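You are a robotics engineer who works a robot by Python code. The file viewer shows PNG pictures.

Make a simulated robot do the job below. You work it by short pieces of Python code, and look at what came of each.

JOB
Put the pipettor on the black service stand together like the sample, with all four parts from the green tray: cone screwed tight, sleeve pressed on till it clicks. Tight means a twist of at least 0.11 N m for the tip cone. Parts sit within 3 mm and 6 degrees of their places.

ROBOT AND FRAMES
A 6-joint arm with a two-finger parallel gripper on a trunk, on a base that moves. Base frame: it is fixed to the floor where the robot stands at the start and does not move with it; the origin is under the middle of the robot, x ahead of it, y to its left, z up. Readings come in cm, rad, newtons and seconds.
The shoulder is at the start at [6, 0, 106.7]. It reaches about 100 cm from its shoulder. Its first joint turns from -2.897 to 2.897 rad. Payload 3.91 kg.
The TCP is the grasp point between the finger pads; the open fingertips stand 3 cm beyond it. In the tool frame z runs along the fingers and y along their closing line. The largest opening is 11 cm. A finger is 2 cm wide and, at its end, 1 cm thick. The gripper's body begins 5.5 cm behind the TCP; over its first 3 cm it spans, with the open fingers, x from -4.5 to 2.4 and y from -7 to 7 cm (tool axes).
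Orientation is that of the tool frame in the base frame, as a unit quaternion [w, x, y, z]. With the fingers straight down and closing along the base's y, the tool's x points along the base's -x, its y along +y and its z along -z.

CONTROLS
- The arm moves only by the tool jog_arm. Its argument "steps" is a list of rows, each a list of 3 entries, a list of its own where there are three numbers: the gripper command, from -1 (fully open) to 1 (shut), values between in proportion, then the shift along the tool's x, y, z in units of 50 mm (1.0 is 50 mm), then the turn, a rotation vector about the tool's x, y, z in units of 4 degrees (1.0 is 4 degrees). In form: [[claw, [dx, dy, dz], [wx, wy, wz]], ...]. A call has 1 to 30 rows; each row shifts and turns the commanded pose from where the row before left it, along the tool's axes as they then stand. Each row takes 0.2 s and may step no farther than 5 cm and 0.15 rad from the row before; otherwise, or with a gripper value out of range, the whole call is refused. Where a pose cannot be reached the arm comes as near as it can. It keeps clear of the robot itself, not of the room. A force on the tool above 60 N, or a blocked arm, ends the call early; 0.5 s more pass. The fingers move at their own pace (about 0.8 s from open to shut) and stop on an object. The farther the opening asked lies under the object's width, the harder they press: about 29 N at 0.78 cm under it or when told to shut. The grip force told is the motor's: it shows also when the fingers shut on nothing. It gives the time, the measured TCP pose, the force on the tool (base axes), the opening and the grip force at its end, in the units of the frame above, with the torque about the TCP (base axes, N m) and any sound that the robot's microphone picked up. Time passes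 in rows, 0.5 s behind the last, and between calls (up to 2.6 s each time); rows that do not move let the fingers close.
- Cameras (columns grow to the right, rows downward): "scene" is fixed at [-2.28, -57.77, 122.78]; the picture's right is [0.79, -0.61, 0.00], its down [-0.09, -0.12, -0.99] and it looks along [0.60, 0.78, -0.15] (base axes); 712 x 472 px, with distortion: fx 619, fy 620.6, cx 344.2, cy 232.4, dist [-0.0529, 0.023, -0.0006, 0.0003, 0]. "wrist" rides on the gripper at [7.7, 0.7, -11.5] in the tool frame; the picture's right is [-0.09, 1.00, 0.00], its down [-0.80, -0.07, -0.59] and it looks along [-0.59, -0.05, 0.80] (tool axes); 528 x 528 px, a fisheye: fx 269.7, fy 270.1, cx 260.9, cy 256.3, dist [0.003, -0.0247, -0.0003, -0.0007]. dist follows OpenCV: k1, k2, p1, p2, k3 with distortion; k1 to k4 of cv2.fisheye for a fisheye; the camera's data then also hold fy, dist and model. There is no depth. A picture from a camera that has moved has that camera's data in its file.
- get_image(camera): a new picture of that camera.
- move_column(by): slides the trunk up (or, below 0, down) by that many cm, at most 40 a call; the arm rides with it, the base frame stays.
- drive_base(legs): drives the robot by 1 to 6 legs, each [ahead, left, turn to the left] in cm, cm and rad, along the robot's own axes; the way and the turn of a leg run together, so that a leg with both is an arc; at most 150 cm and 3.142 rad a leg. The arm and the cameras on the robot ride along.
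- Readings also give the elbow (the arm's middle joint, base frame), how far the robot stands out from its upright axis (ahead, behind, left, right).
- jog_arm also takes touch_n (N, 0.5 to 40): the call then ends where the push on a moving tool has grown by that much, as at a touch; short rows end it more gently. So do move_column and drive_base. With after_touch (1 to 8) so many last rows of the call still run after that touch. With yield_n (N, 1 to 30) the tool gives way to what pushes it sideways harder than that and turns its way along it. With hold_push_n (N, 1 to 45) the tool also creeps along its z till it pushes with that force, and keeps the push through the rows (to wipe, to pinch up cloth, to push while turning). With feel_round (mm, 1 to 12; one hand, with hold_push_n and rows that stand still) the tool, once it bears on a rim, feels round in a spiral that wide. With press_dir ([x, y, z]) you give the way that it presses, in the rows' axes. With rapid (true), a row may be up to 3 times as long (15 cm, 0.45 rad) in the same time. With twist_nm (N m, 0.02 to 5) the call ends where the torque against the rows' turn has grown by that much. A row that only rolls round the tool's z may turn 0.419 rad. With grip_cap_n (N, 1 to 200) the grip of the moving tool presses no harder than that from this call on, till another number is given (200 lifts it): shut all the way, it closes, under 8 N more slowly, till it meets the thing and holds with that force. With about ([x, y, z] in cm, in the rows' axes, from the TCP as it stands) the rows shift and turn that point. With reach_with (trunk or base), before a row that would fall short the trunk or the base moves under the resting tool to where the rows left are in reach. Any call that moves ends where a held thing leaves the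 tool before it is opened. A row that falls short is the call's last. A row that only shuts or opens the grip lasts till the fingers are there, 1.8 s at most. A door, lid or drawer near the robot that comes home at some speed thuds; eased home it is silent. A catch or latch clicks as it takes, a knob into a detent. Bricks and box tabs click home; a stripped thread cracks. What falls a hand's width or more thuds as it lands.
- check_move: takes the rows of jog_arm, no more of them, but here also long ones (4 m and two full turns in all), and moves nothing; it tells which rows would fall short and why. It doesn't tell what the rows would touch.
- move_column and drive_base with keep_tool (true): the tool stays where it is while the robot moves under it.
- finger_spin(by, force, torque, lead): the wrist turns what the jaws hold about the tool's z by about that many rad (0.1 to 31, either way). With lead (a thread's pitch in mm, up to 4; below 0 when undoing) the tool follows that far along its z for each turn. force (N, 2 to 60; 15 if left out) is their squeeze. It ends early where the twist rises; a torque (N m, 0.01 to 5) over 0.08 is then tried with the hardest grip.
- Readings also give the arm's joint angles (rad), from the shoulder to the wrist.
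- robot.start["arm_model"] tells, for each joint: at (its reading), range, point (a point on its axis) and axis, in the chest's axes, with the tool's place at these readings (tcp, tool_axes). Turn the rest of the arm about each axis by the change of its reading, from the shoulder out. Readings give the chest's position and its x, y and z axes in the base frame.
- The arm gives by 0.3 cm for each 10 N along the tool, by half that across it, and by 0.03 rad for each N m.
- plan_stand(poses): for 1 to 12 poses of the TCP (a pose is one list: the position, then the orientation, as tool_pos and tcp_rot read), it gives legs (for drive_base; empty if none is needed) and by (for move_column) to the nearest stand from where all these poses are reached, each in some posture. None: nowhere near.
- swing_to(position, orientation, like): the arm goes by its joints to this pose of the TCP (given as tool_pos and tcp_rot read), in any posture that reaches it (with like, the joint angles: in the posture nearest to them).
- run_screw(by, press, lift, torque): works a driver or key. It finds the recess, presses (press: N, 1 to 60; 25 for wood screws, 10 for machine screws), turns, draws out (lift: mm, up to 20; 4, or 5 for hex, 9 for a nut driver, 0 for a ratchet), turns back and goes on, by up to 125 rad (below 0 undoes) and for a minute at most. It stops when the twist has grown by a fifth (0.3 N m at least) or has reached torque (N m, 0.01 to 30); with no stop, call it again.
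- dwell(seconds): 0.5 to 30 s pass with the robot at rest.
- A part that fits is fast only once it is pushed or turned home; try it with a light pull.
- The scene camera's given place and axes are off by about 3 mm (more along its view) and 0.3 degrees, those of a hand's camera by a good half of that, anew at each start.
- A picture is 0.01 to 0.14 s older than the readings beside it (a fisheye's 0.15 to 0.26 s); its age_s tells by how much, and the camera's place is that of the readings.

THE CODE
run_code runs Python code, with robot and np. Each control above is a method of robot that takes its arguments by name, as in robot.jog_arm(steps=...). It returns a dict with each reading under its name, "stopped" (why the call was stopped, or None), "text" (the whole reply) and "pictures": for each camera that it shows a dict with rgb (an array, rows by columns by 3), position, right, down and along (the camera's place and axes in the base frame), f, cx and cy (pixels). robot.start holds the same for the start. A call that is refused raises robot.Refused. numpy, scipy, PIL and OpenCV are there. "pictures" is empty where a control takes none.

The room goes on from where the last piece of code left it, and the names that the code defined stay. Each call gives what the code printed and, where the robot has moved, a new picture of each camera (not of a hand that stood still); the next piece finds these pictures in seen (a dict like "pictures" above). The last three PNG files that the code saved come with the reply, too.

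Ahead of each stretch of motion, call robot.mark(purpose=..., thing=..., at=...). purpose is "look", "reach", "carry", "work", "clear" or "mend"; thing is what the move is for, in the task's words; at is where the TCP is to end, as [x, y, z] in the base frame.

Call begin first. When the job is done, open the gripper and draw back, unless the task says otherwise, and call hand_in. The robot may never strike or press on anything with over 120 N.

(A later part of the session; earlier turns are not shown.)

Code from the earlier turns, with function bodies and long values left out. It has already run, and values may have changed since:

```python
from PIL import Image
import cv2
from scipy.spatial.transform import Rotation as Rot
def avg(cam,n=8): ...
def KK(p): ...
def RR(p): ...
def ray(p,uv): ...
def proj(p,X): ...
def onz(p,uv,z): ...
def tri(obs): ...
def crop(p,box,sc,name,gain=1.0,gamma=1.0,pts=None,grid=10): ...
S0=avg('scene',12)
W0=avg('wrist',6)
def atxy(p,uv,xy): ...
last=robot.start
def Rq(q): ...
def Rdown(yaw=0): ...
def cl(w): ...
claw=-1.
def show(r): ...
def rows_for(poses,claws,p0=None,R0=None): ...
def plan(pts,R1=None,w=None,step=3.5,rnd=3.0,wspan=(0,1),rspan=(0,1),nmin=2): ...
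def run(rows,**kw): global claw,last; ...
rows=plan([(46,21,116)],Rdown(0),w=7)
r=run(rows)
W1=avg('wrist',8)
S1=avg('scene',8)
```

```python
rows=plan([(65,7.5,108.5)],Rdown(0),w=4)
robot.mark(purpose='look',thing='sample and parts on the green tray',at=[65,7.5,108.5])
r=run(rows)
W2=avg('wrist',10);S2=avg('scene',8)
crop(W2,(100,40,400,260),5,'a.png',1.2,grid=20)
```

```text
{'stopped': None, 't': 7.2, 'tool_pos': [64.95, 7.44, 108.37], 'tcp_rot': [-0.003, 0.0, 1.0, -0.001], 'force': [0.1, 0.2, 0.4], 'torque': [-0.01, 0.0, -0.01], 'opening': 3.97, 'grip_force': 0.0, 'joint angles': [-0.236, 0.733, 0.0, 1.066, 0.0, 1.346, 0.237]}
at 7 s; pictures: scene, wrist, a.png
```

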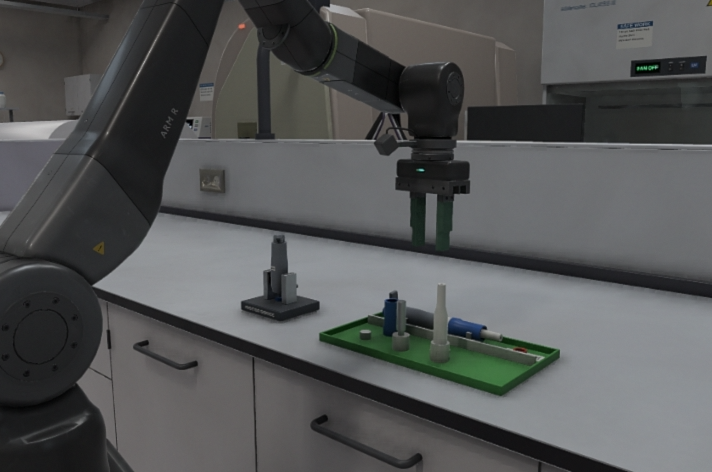

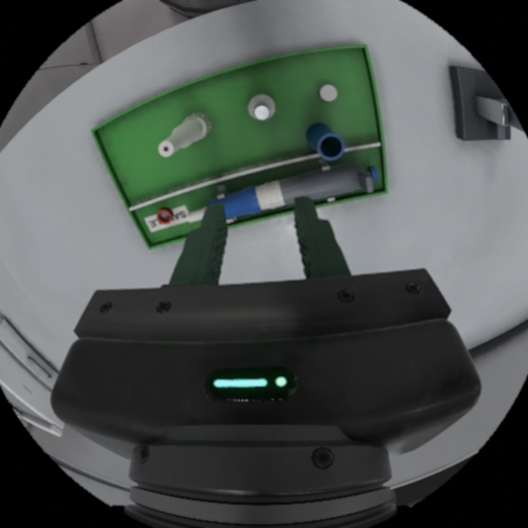

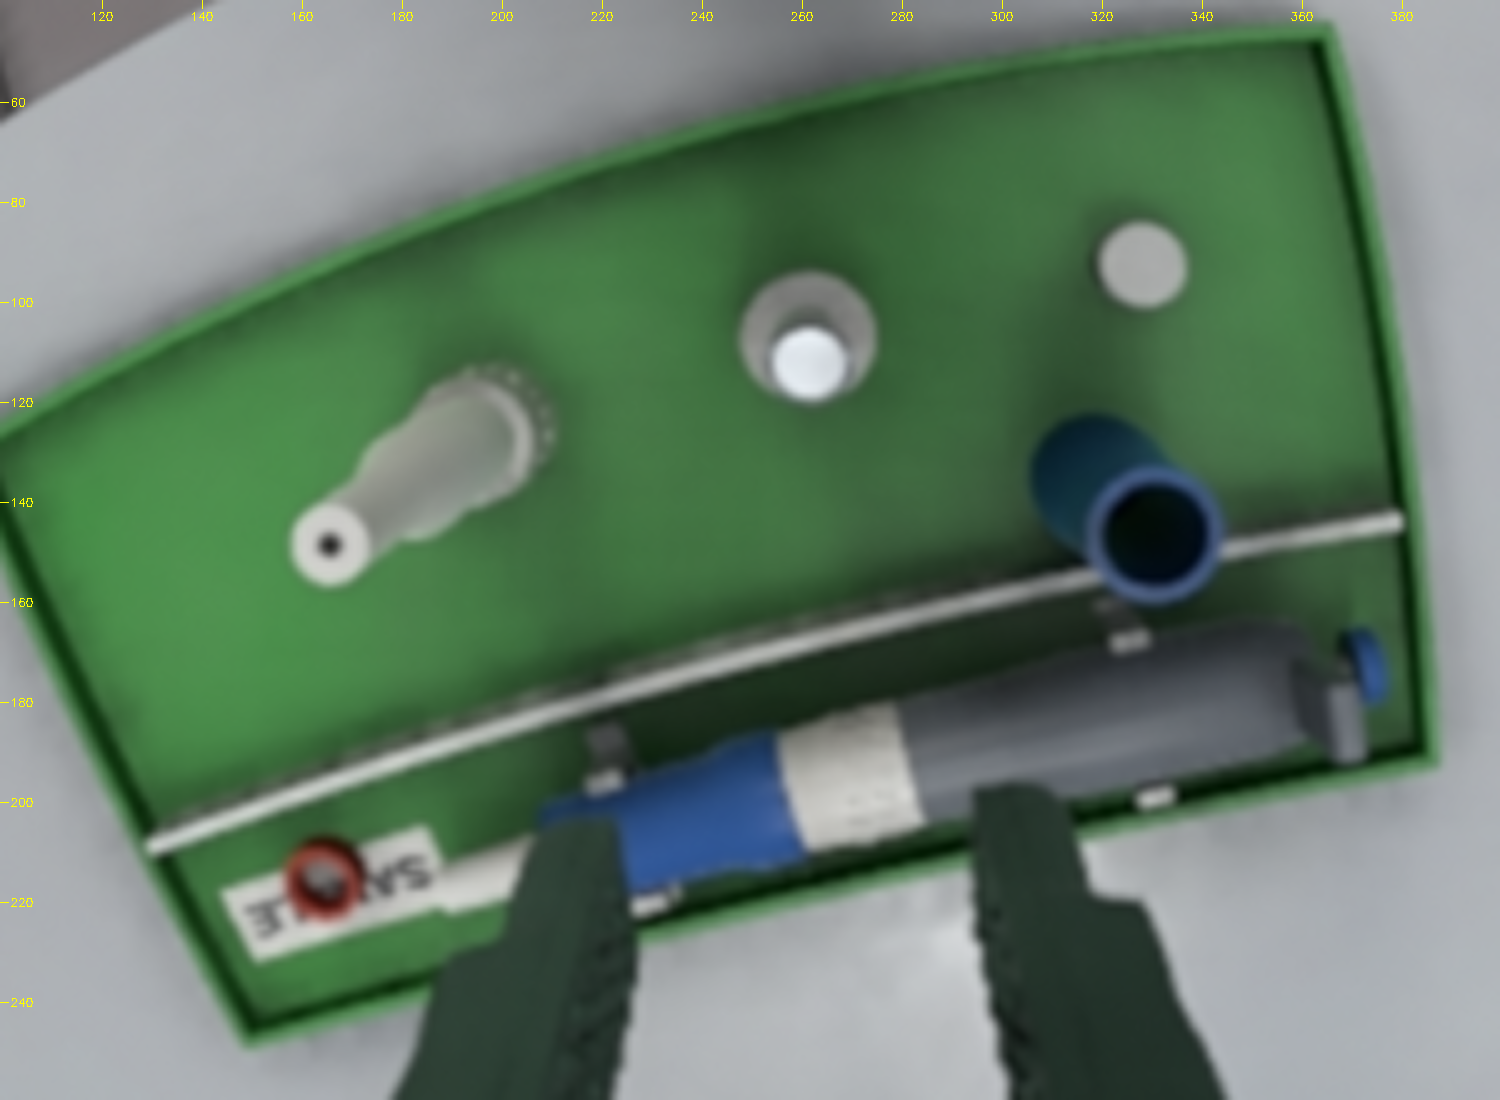

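```python
def ortho(p,c,z,half,name=None,ppc=150,gain=1.2,circles=(),gamma=1.0):
    n=int(2*half*ppc); g=(np.arange(n)+.5)/ppc-half
    Y,X=np.meshgrid(c[1]+g,c[0]+g)   # right=+y, down=+x
    uv=proj(p,np.c_[X.ravel(),Y.ravel(),np.full(n*n,z)]).astype(np.float32)
    a=cv2.remap(p['rgb'].astype(np.float32),uv[:,0].reshape(n,n),uv[:,1].reshape(n,n),cv2.INTER_CUBIC)
    a=np.ascontiguousarray((np.clip(a*gain/255,0,1)**gamma*255).astype(np.uint8))
    for k in np.arange(np.ceil((c[1]-half)*2)/2,c[1]+half,.5):
        u=int((k-c[1]+half)*ppc);cv2.line(a,(u,0),(u,8),(255,255,0),1);cv2.putText(a,'%.1f'%k,(u-12,20),0,.38,(255,255,0),1)
    for k in np.arange(np.ceil((c[0]-half)*2)/2,c[0]+half,.5):
        u=int((k-c[0]+half)*ppc);cv2.line(a,(0,u),(8,u),(255,255,0),1);cv2.putText(a,'%.1f'%k,(10,u+4),0,.38,(255,255,0),1)
    for x,y,r in circles: cv2.circle(a,(int((y-c[1]+half)*ppc),int((x-c[0]+half)*ppc)),int(r*ppc),(0,255,255),1)
    if name: Image.fromarray(a).save(name)
    return a
for n,o in [('ring',[(S0,(519.6,349.3)),(W2,(164,215.3))]),('ped',[(S0,(365,331)),(W1,(228.5,225)),(W2,(328,92.5))]),('piston',[(S0,(401,300.7)),(W2,(261.3,112.2))]),('cone',[(S0,(441.3,283.5)),(W2,(165.6,148.4))]),('sleeve',[(S0,(391,300)),(W1,(224.7,268.2)),(W2,(330.5,146.7))]),('holder',[(S0,(400.7,334.3)),(W2,(261.2,107))])]:
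    print(n,tri(o))
crop(W2,(135,190,200,255),14,'a.png',1.3,grid=5)
crop(S0,(500,335,550,370),20,'b.png',1.3,grid=5)
X=tri([(S0,(519.6,349.3)),(W2,(164,215.3))])[0]
ortho(W2,X,X[2],5,'c.png',ppc=100);
```

```text
ring (array([70.77539451, -4.9459798 , 91.84608317]), [array([-1.59,  0.95]), array([-1.09,  1.91])])
ped (array([58.06599676, 14.95073695, 92.12325724]), [array([-0.29,  0.85]), array([-0.62,  1.26]), array([ 1.1 , -0.82])])
piston (array([59.37926607,  8.12029706, 98.44782926]), [array([-0.19,  0.01]), array([-0.22,  0.29])])
cone (array([ 60.66104165,   1.37470103, 102.12821893]), [array([-0.92,  0.34]), array([-1.07,  1.69])])
sleeve (array([62.79049605, 14.05961672, 96.58301955]), [array([0.03, 0.89]), array([-0.62,  1.32]), array([ 1.49, -1.25])])
holder (array([59.37935286,  8.09214527, 93.23199059]), [array([-0.29,  0.01]), array([-0.28,  0.36])])
at 7 s; pictures: a.png, b.png, c.png
```

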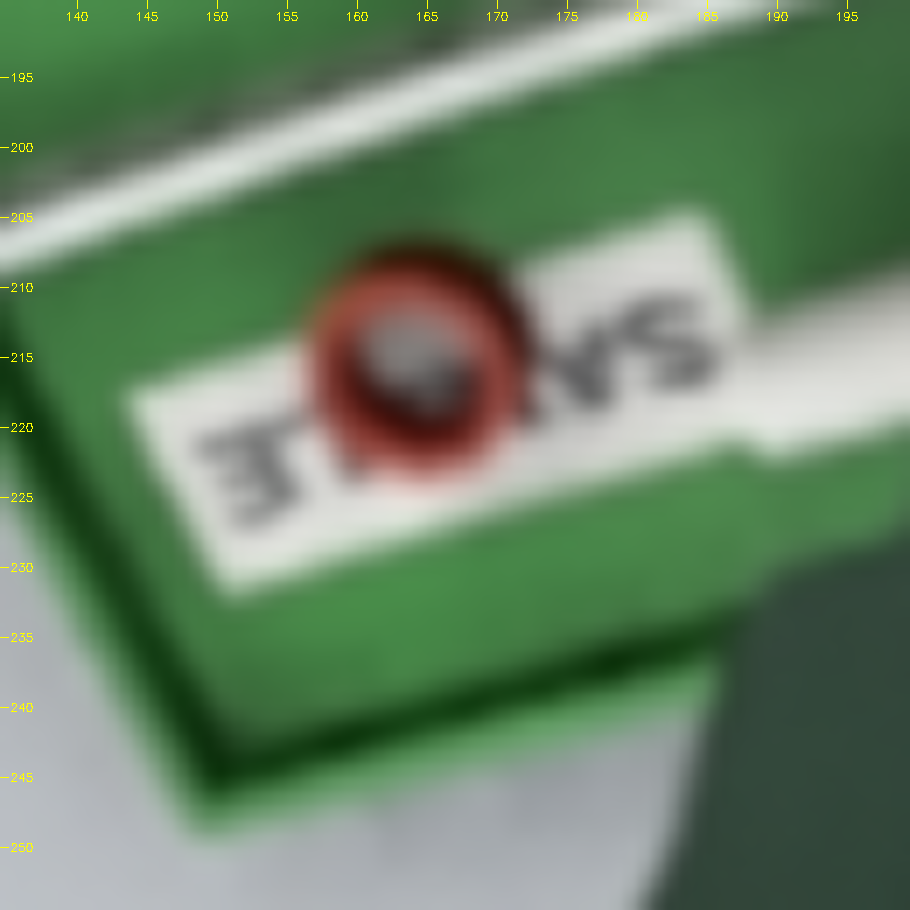

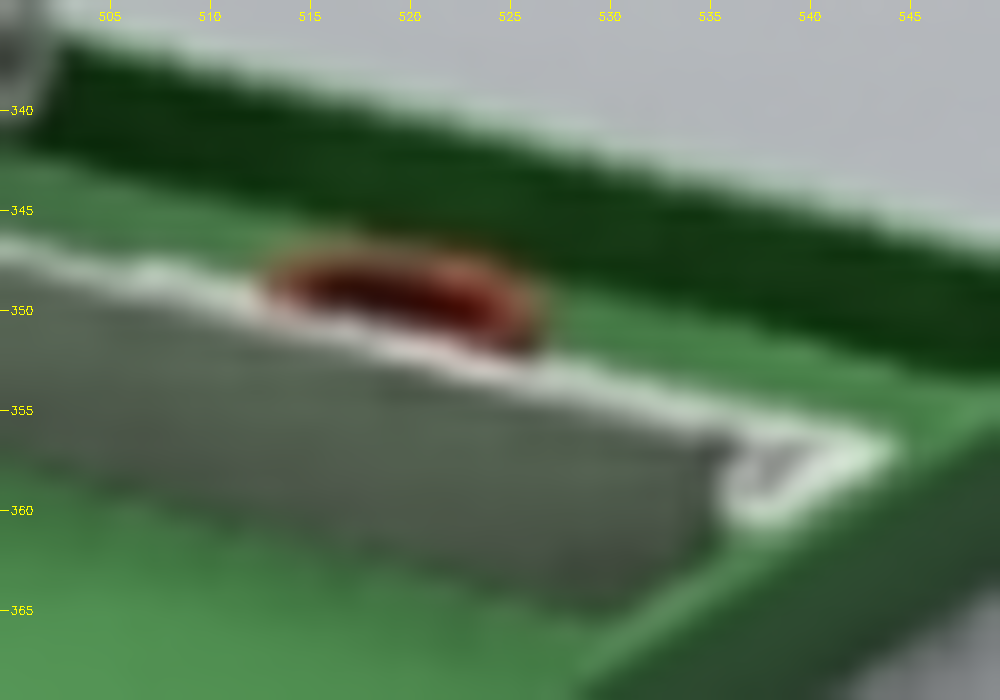

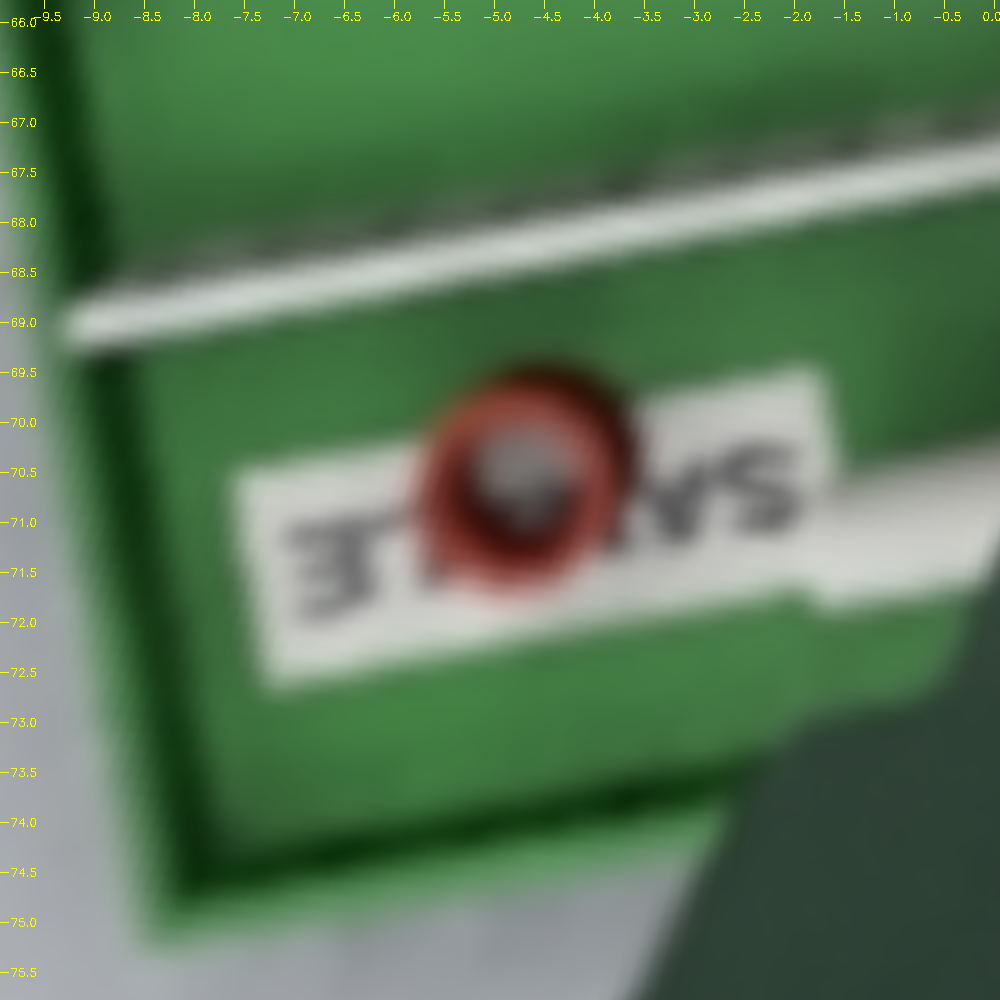

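```python
POSE={'0':(np.array(robot.start['tool_pos']),Rq(robot.start['tcp_rot']),11.02),
      '1':(np.array([45.96,20.89,115.91]),Rq([0,.002,1,0]),7.01),
      '2':(np.array(last['tool_pos']),Rq(last['tcp_rot']),3.97)}
WW={'0':W0,'1':W1,'2':W2};SS={'1':S1,'2':S2}
def fpts(k,zs=(3,),th=1.0):
    p,R,o=POSE[k]
    return np.array([p+R.apply([x,s*(o/2+t),z]) for x in(-1,1) for s in(-1,1) for t in(0,th) for z in zs])
for k in WW:
    p,R,o=POSE[k];W=WW[k]
    print(R.inv().apply(W['position']-p).round(3),(R.inv().as_matrix()@RR(W)).T.round(4).tolist())
crop(S2,(395,185,465,260),13,'a.png',1.6,pts=proj(S2,fpts('2',(3,0,-3))),grid=5)
crop(W2,(185,180,340,300),9,'b.png',2.2,pts=proj(W2,fpts('2',(3,2,1,0,-1,-2))),grid=5)
crop(S1,(240,135,310,210),13,'c.png',1.6,pts=proj(S1,fpts('1',(3,0,-3))),grid=5)
```

```text
[  7.786   0.753 -11.397] [[-0.091, 0.9958, -0.0006], [-0.8016, -0.0736, -0.5933], [-0.5909, -0.0535, 0.805]]
[  7.703   0.839 -11.49 ] [[-0.0863, 0.9963, -0.0001], [-0.8022, -0.0696, -0.593], [-0.5908, -0.051, 0.8052]]
[  7.749   0.897 -11.456] [[-0.0877, 0.9961, 0.0005], [-0.8004, -0.0701, -0.5953], [-0.5929, -0.0527, 0.8036]]
at 7 s; pictures: a.png, b.png, c.png
```

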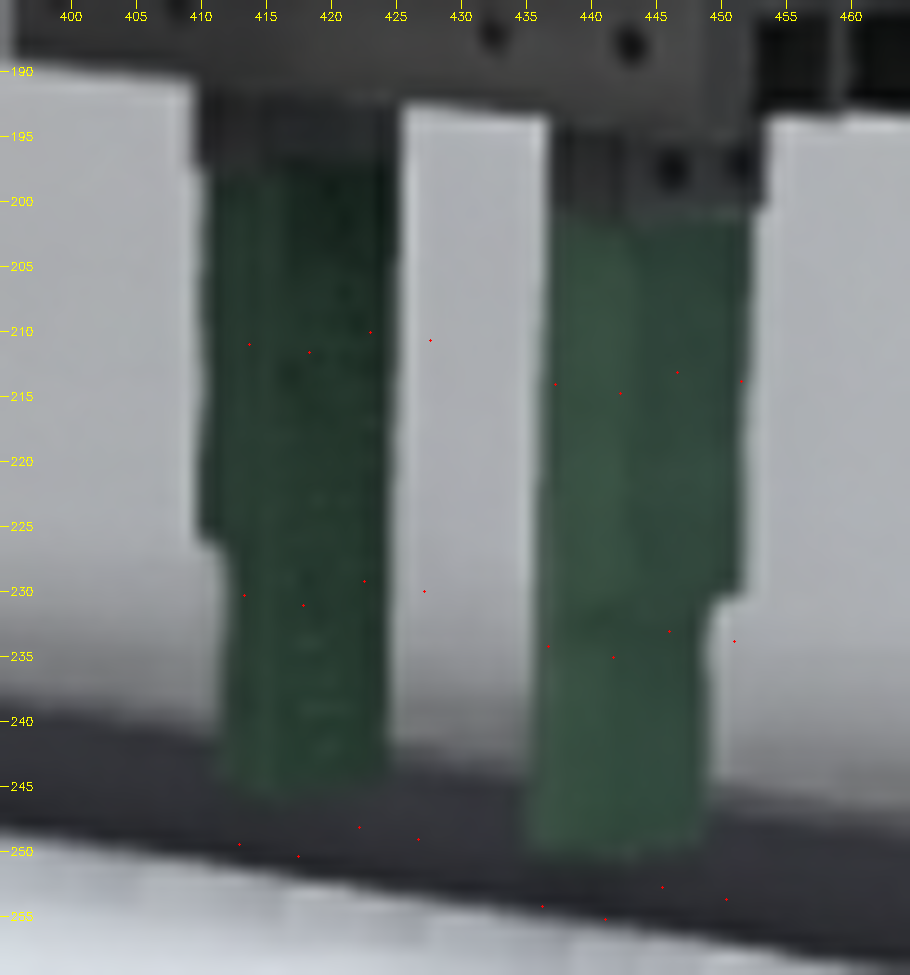

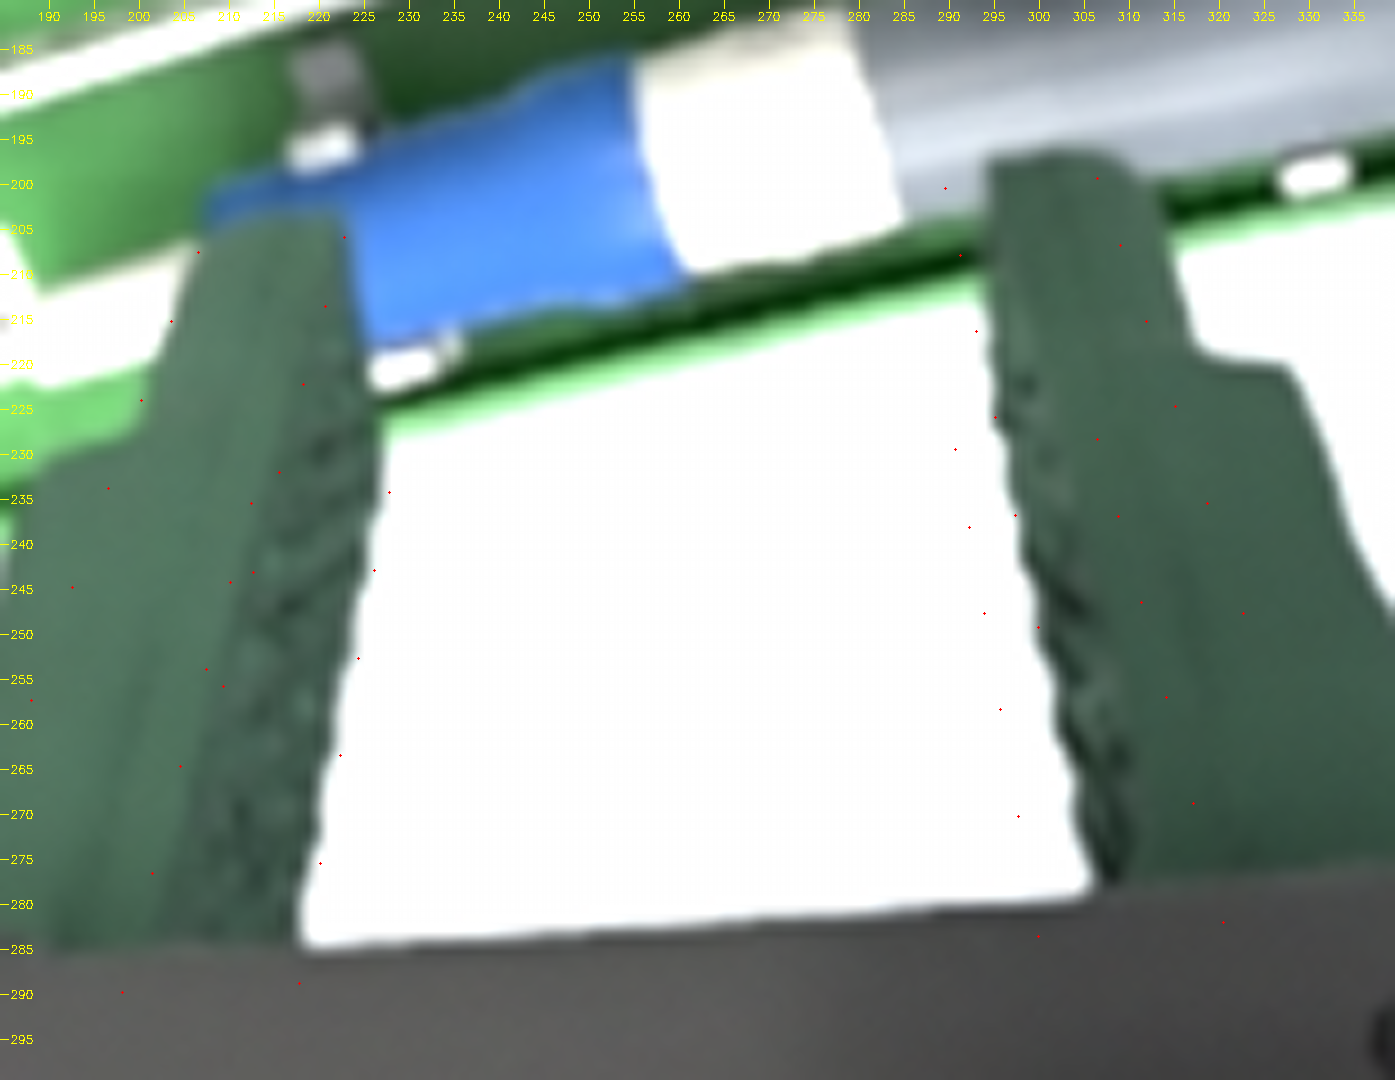

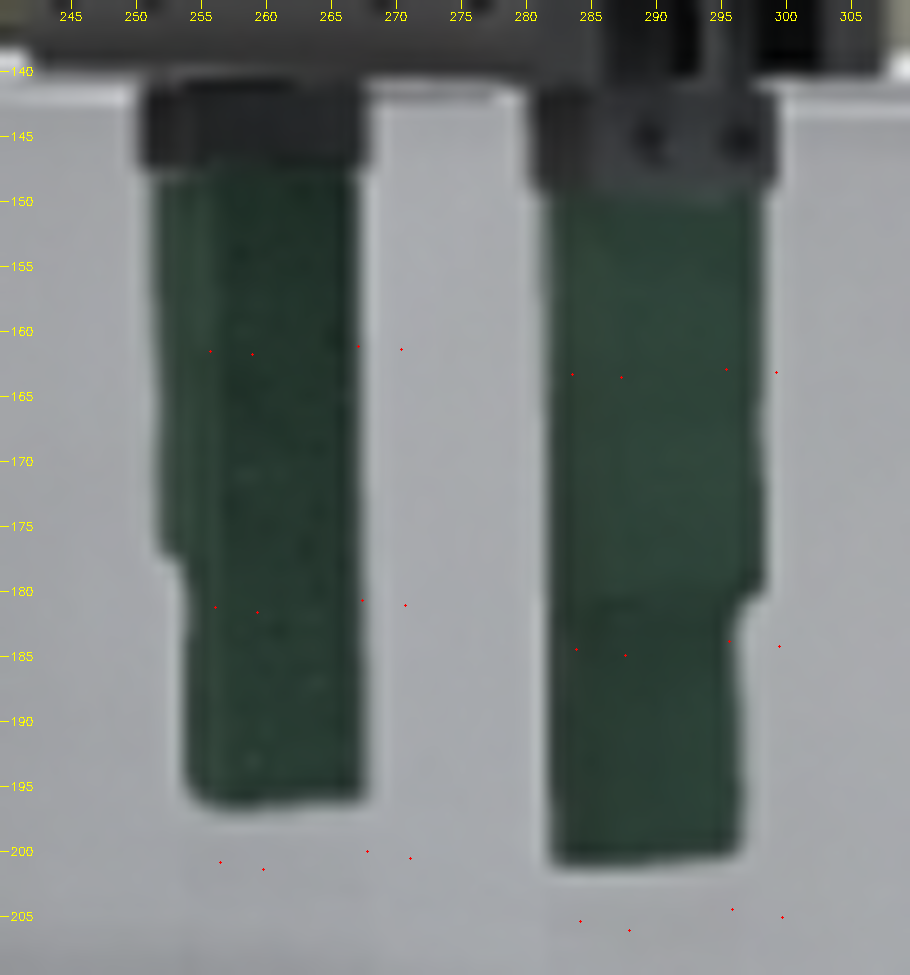

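```python
from scipy.ndimage import map_coordinates,gaussian_filter
from scipy.optimize import least_squares
def gray(p): return p['rgb'].astype(float).mean(2)
def blob(p,uv,r=4,sign=-1):
    g=gray(p);u,v=uv
    for _ in range(5):
        yy,xx=np.mgrid[-r:r+.01:.25,-r:r+.01:.25];m=xx**2+yy**2<=r*r
        a=map_coordinates(g,[yy+v,xx+u],order=1)*sign
        bg=np.median(a[m&(xx**2+yy**2>(r*.8)**2)]);w=np.clip(a-bg-.3*(a[m].max()-bg),0,None)*m
        u+=(w*xx).sum()/w.sum();v+=(w*yy).sum()/w.sum()
    return np.array([u,v])
scrW=[blob(W2,u,9) for u in[(105.5,307),(163.5,306.5),(346,296),(412.5,288)]];print(np.round(scrW,2))
scr1=[blob(S1,u,2.5) for u in[(244.5,134),(251.2,134),(269,134),(276.5,134)]];print(np.round(scr1,2))
def multi(items,name,sc,gain=1.5,grid=5):
    ims=[]
    for it in items:
        crop(it[0],it[1],sc,'/tmp/t.png',gain,grid=grid,pts=it[2] if len(it)>2 else None);ims.append(np.array(Image.open('/tmp/t.png')))
    h=max(i.shape[0] for i in ims)
    Image.fromarray(np.hstack([np.pad(i,((0,h-i.shape[0]),(0,6),(0,0))) for i in ims])).save(name)
multi([(W0,(135,195,190,260)),(W0,(338,182,393,247))],'a.png',13,1.7)
multi([(W1,(165,193,220,258)),(W1,(305,183,360,248))],'b.png',13,1.7)
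crop(S2,(370,130,480,205),12,'c.png',2.2,grid=5)
```

```text
[[105.53 306.95]
 [163.29 306.54]
 [345.09 296.27]
 [411.35 288.67]]
[[244.35 133.97]
 [251.14 133.81]
 [268.81 134.  ]
 [276.51 134.07]]
at 7 s; pictures: t.png, b.png, c.png
```

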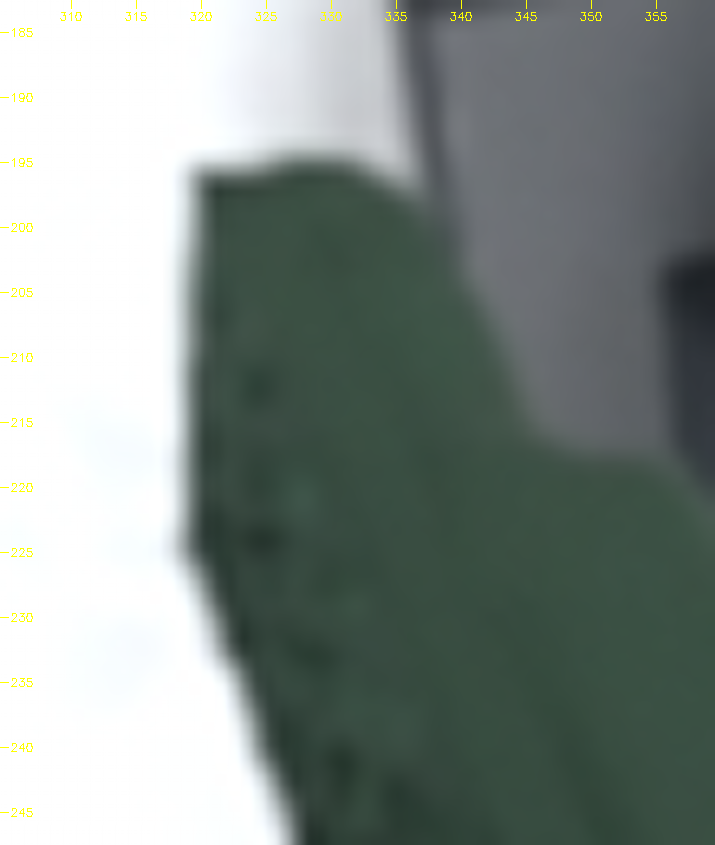

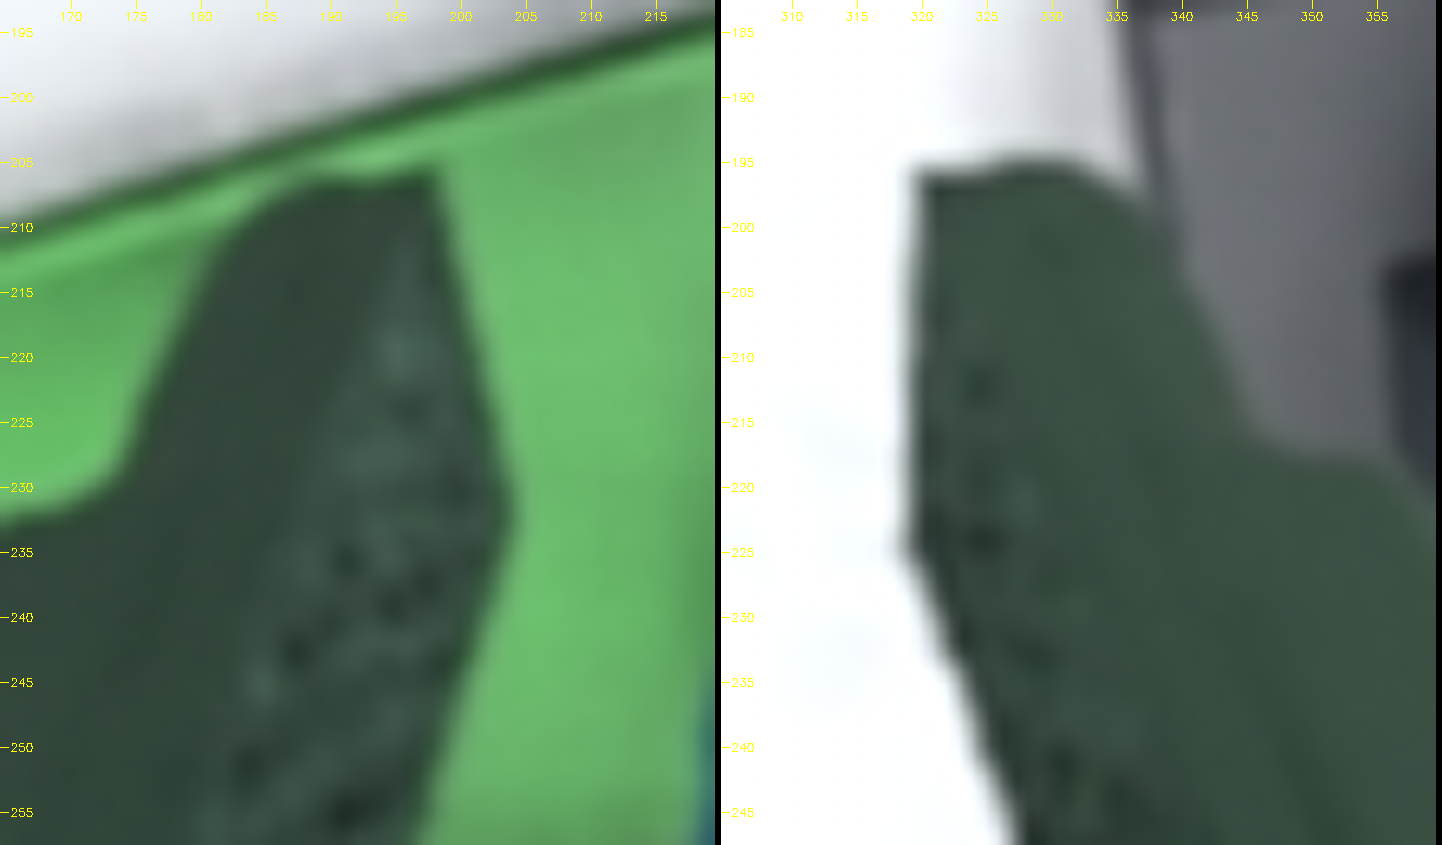

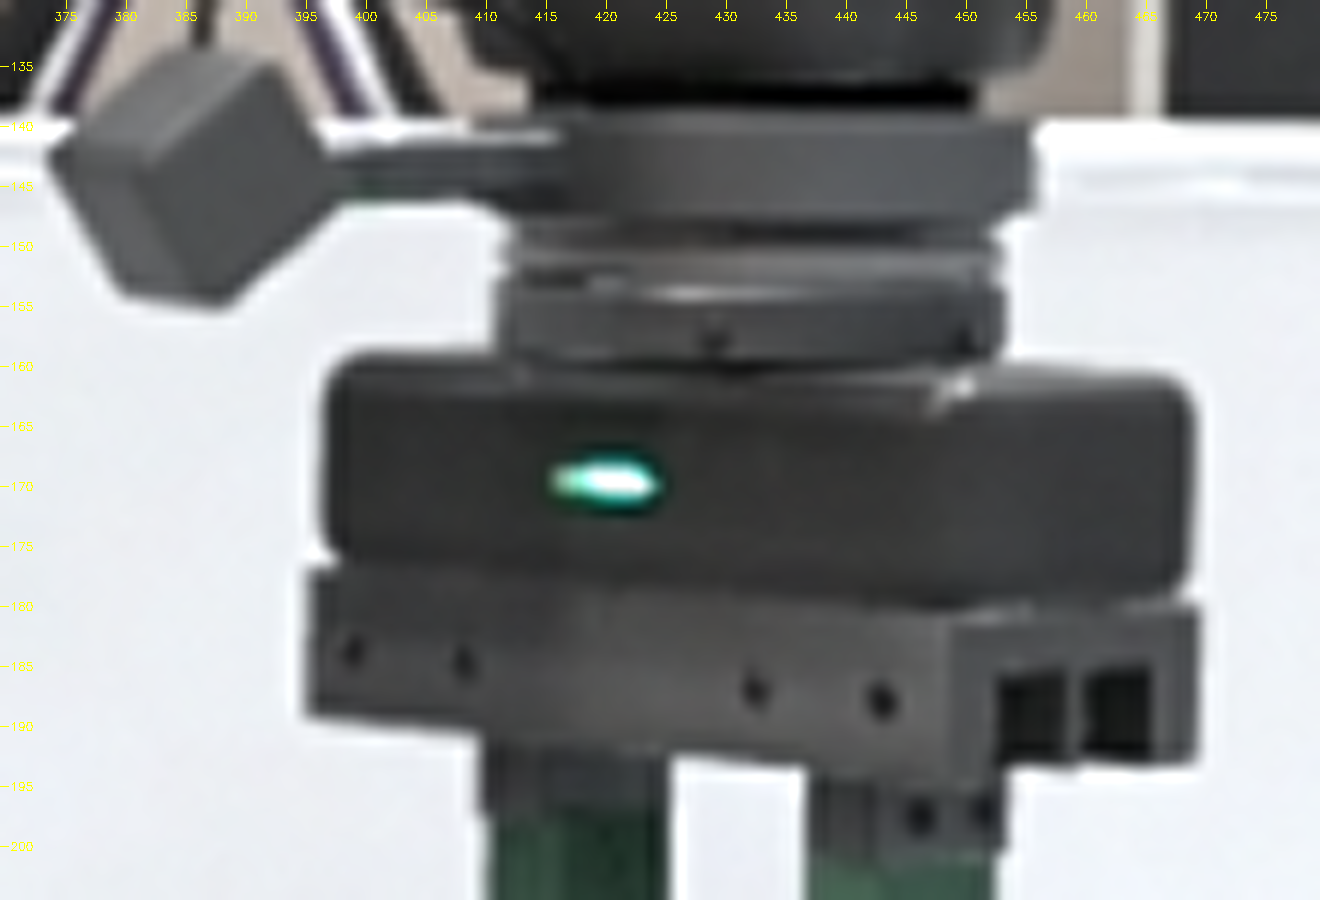

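```python
import io
def multi(items,name,sc,gain=1.5,grid=5):
    ims=[]
    for it in items:
        crop(it[0],it[1],sc,'/tmp/t.bmp',gain,grid=grid,pts=it[2] if len(it)>2 else None);ims.append(np.array(Image.open('/tmp/t.bmp')))
    h=max(i.shape[0] for i in ims)
    Image.fromarray(np.hstack([np.pad(i,((0,h-i.shape[0]),(0,6),(0,0))) for i in ims])).save(name)
def samp(p,uv): 
    uv=np.asarray(uv);return np.stack([map_coordinates(p['rgb'][...,c].astype(float),[uv[...,1],uv[...,0]],order=1) for c in range(3)],-1)
def edge(p,uv,n,half=3.0):
    n=np.array(n,float);n/=np.linalg.norm(n);t=np.arange(-half-2,half+2.01,.1)
    a=samp(p,np.array(uv)+t[:,None]*n);g=np.linalg.norm(np.gradient(gaussian_filter(a,(5,0)),axis=0),axis=1)
    g2=g*(abs(t)<=half);i=g2.argmax()
    w=np.clip(g-.6*g[i],0,None)*(abs(t-t[i])<1.6)
    return np.array(uv)+n*(w*t).sum()/w.sum(),g[i]*10
def line(p,a,b,N=12,half=2.5):
    a=np.array(a,float);b=np.array(b,float);d=b-a;n=np.array([-d[1],d[0]])
    E=np.array([edge(p,a+d*t,n,half)[0] for t in np.linspace(0,1,N)]);m=E.mean(0);v=np.linalg.svd(E-m)[2][0];return m,v
def inter(l1,l2):
    t=np.linalg.solve(np.c_[l1[1],-l2[1]],l2[0]-l1[0]);return l1[0]+t[0]*l1[1]
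def circ(p,c,r,ang=(0,360),half=1.8,N=48,it=3):
    c=np.array(c,float)
    for _ in range(it):
        th=np.radians(np.linspace(*ang,N,endpoint=False));D=np.c_[np.cos(th),np.sin(th),0*th]
        uv=proj(p,c+r*D);T=proj(p,c+r*D+.01*np.c_[-D[:,1],D[:,0],0*th])-uv
        E=[edge(p,u,(t[1],-t[0]),half) for u,t in zip(uv,T)]
        X=np.array([onz(p,e[0],c[2]) for e in E]);w=np.sqrt(np.array([e[1] for e in E]));w/=w.mean()
        s=least_squares(lambda q:w*(np.hypot(X[:,0]-q[0],X[:,1]-q[1])-q[2]),[c[0],c[1],r],loss='soft_l1',f_scale=.02)
        c[:2]=s.x[:2];r=s.x[2]
    return c,r,proj(p,c),np.std(s.fun)
scr2=[blob(S2,u,2.5) for u in[(399,184),(408.2,184.8),(432.5,187),(443,188)]];print(np.round(scr2,2))
for n,p,uv,z,r,ang in [('ped',W2,(328,92.5),91.6,.88,(0,360)),('ped',W1,(228.5,225),91.6,.88,(0,360)),('pist',W2,(261.3,112.2),97.9,.6,(0,360)),('hold',W2,(261.2,107),92.7,1.3,(60,300)),('cone',W2,(165.6,148.4),101.6,.6,(0,360)),
   ('sl in',W2,(330.5,146.7),96,.95,(0,360)),('sl out',W2,(330.5,146.7),96,1.2,(0,360)),('sl in',W1,(224.7,268.2),96,.95,(0,360)),('bore',W1,(407.7,252.6),104.4,.5,(0,360)),('ring',W2,(164,216),91.1,1.03,(0,360))]:
    print(n,circ(p,onz(p,uv,z),r,ang,half=1.2))
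print(blob(W2,(165.6,148.4),5),blob(W1,(407.7,252.6),5))
multi([(W0,(135,195,190,260)),(W0,(338,182,393,247))],'a.png',13,1.3)
multi([(S0,(262,226,296,262)),(S0,(380,292,414,340))],'b.png',20,1.5)
```

```text
[[399.09 183.66]
 [408.21 184.56]
 [432.45 186.99]
 [443.04 187.97]]
ped (array([58.1742514 , 14.97935439, 91.6       ]), np.float64(0.897911155163529), array([328.22291981,  92.52523983]), np.float64(0.005888163432392831))
ped (array([58.17134367, 14.95805729, 91.6       ]), np.float64(0.9070606460912455), array([228.38528811, 225.1423224 ]), np.float64(0.014560768789974456))
pist (array([59.4241978 ,  8.13920804, 97.9       ]), np.float64(0.5749617217692492), array([261.38444139, 112.3507203 ]), np.float64(0.013234154706676729))
hold (array([59.37858864,  8.11945444, 92.7       ]), np.float64(1.3080790298278884), array([261.21717271, 106.90935981]), np.float64(0.011447423748406885))
cone (array([ 60.66190543,   1.26258765, 101.6       ]), np.float64(0.5973592201430621), array([165.47610603, 148.53486598]), np.float64(0.013729197805658837))
sl in (array([63.03419309, 14.08412269, 96.        ]), np.float64(0.9763778968432993), array([330.72993257, 146.57064485]), np.float64(0.009236146389657226))
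sl out (array([63.16918522, 13.91248499, 96.        ]), np.float64(1.1555534939264573), array([328.89463209, 148.01640643]), np.float64(0.07949991268831708))
sl in (array([63.09499801, 14.02998551, 96.        ]), np.float64(0.9008121165863537), array([224.64948563, 268.64564403]), np.float64(0.02692936123486532))
bore (array([ 56.21233288,  37.38728032, 104.4       ]), np.float64(0.46342508991027015), array([407.90947792, 253.04071553]), np.float64(0.012674943072402373))
ring (array([71.01260995, -5.15718982, 91.1       ]), np.float64(0.9694350119584039), array([163.67861985, 216.22978052]), np.float64(0.08369691943057568))
[165.51832185 148.55300157] [407.81851817 252.92868912]
at 7 s; pictures: a.png, b.png
```

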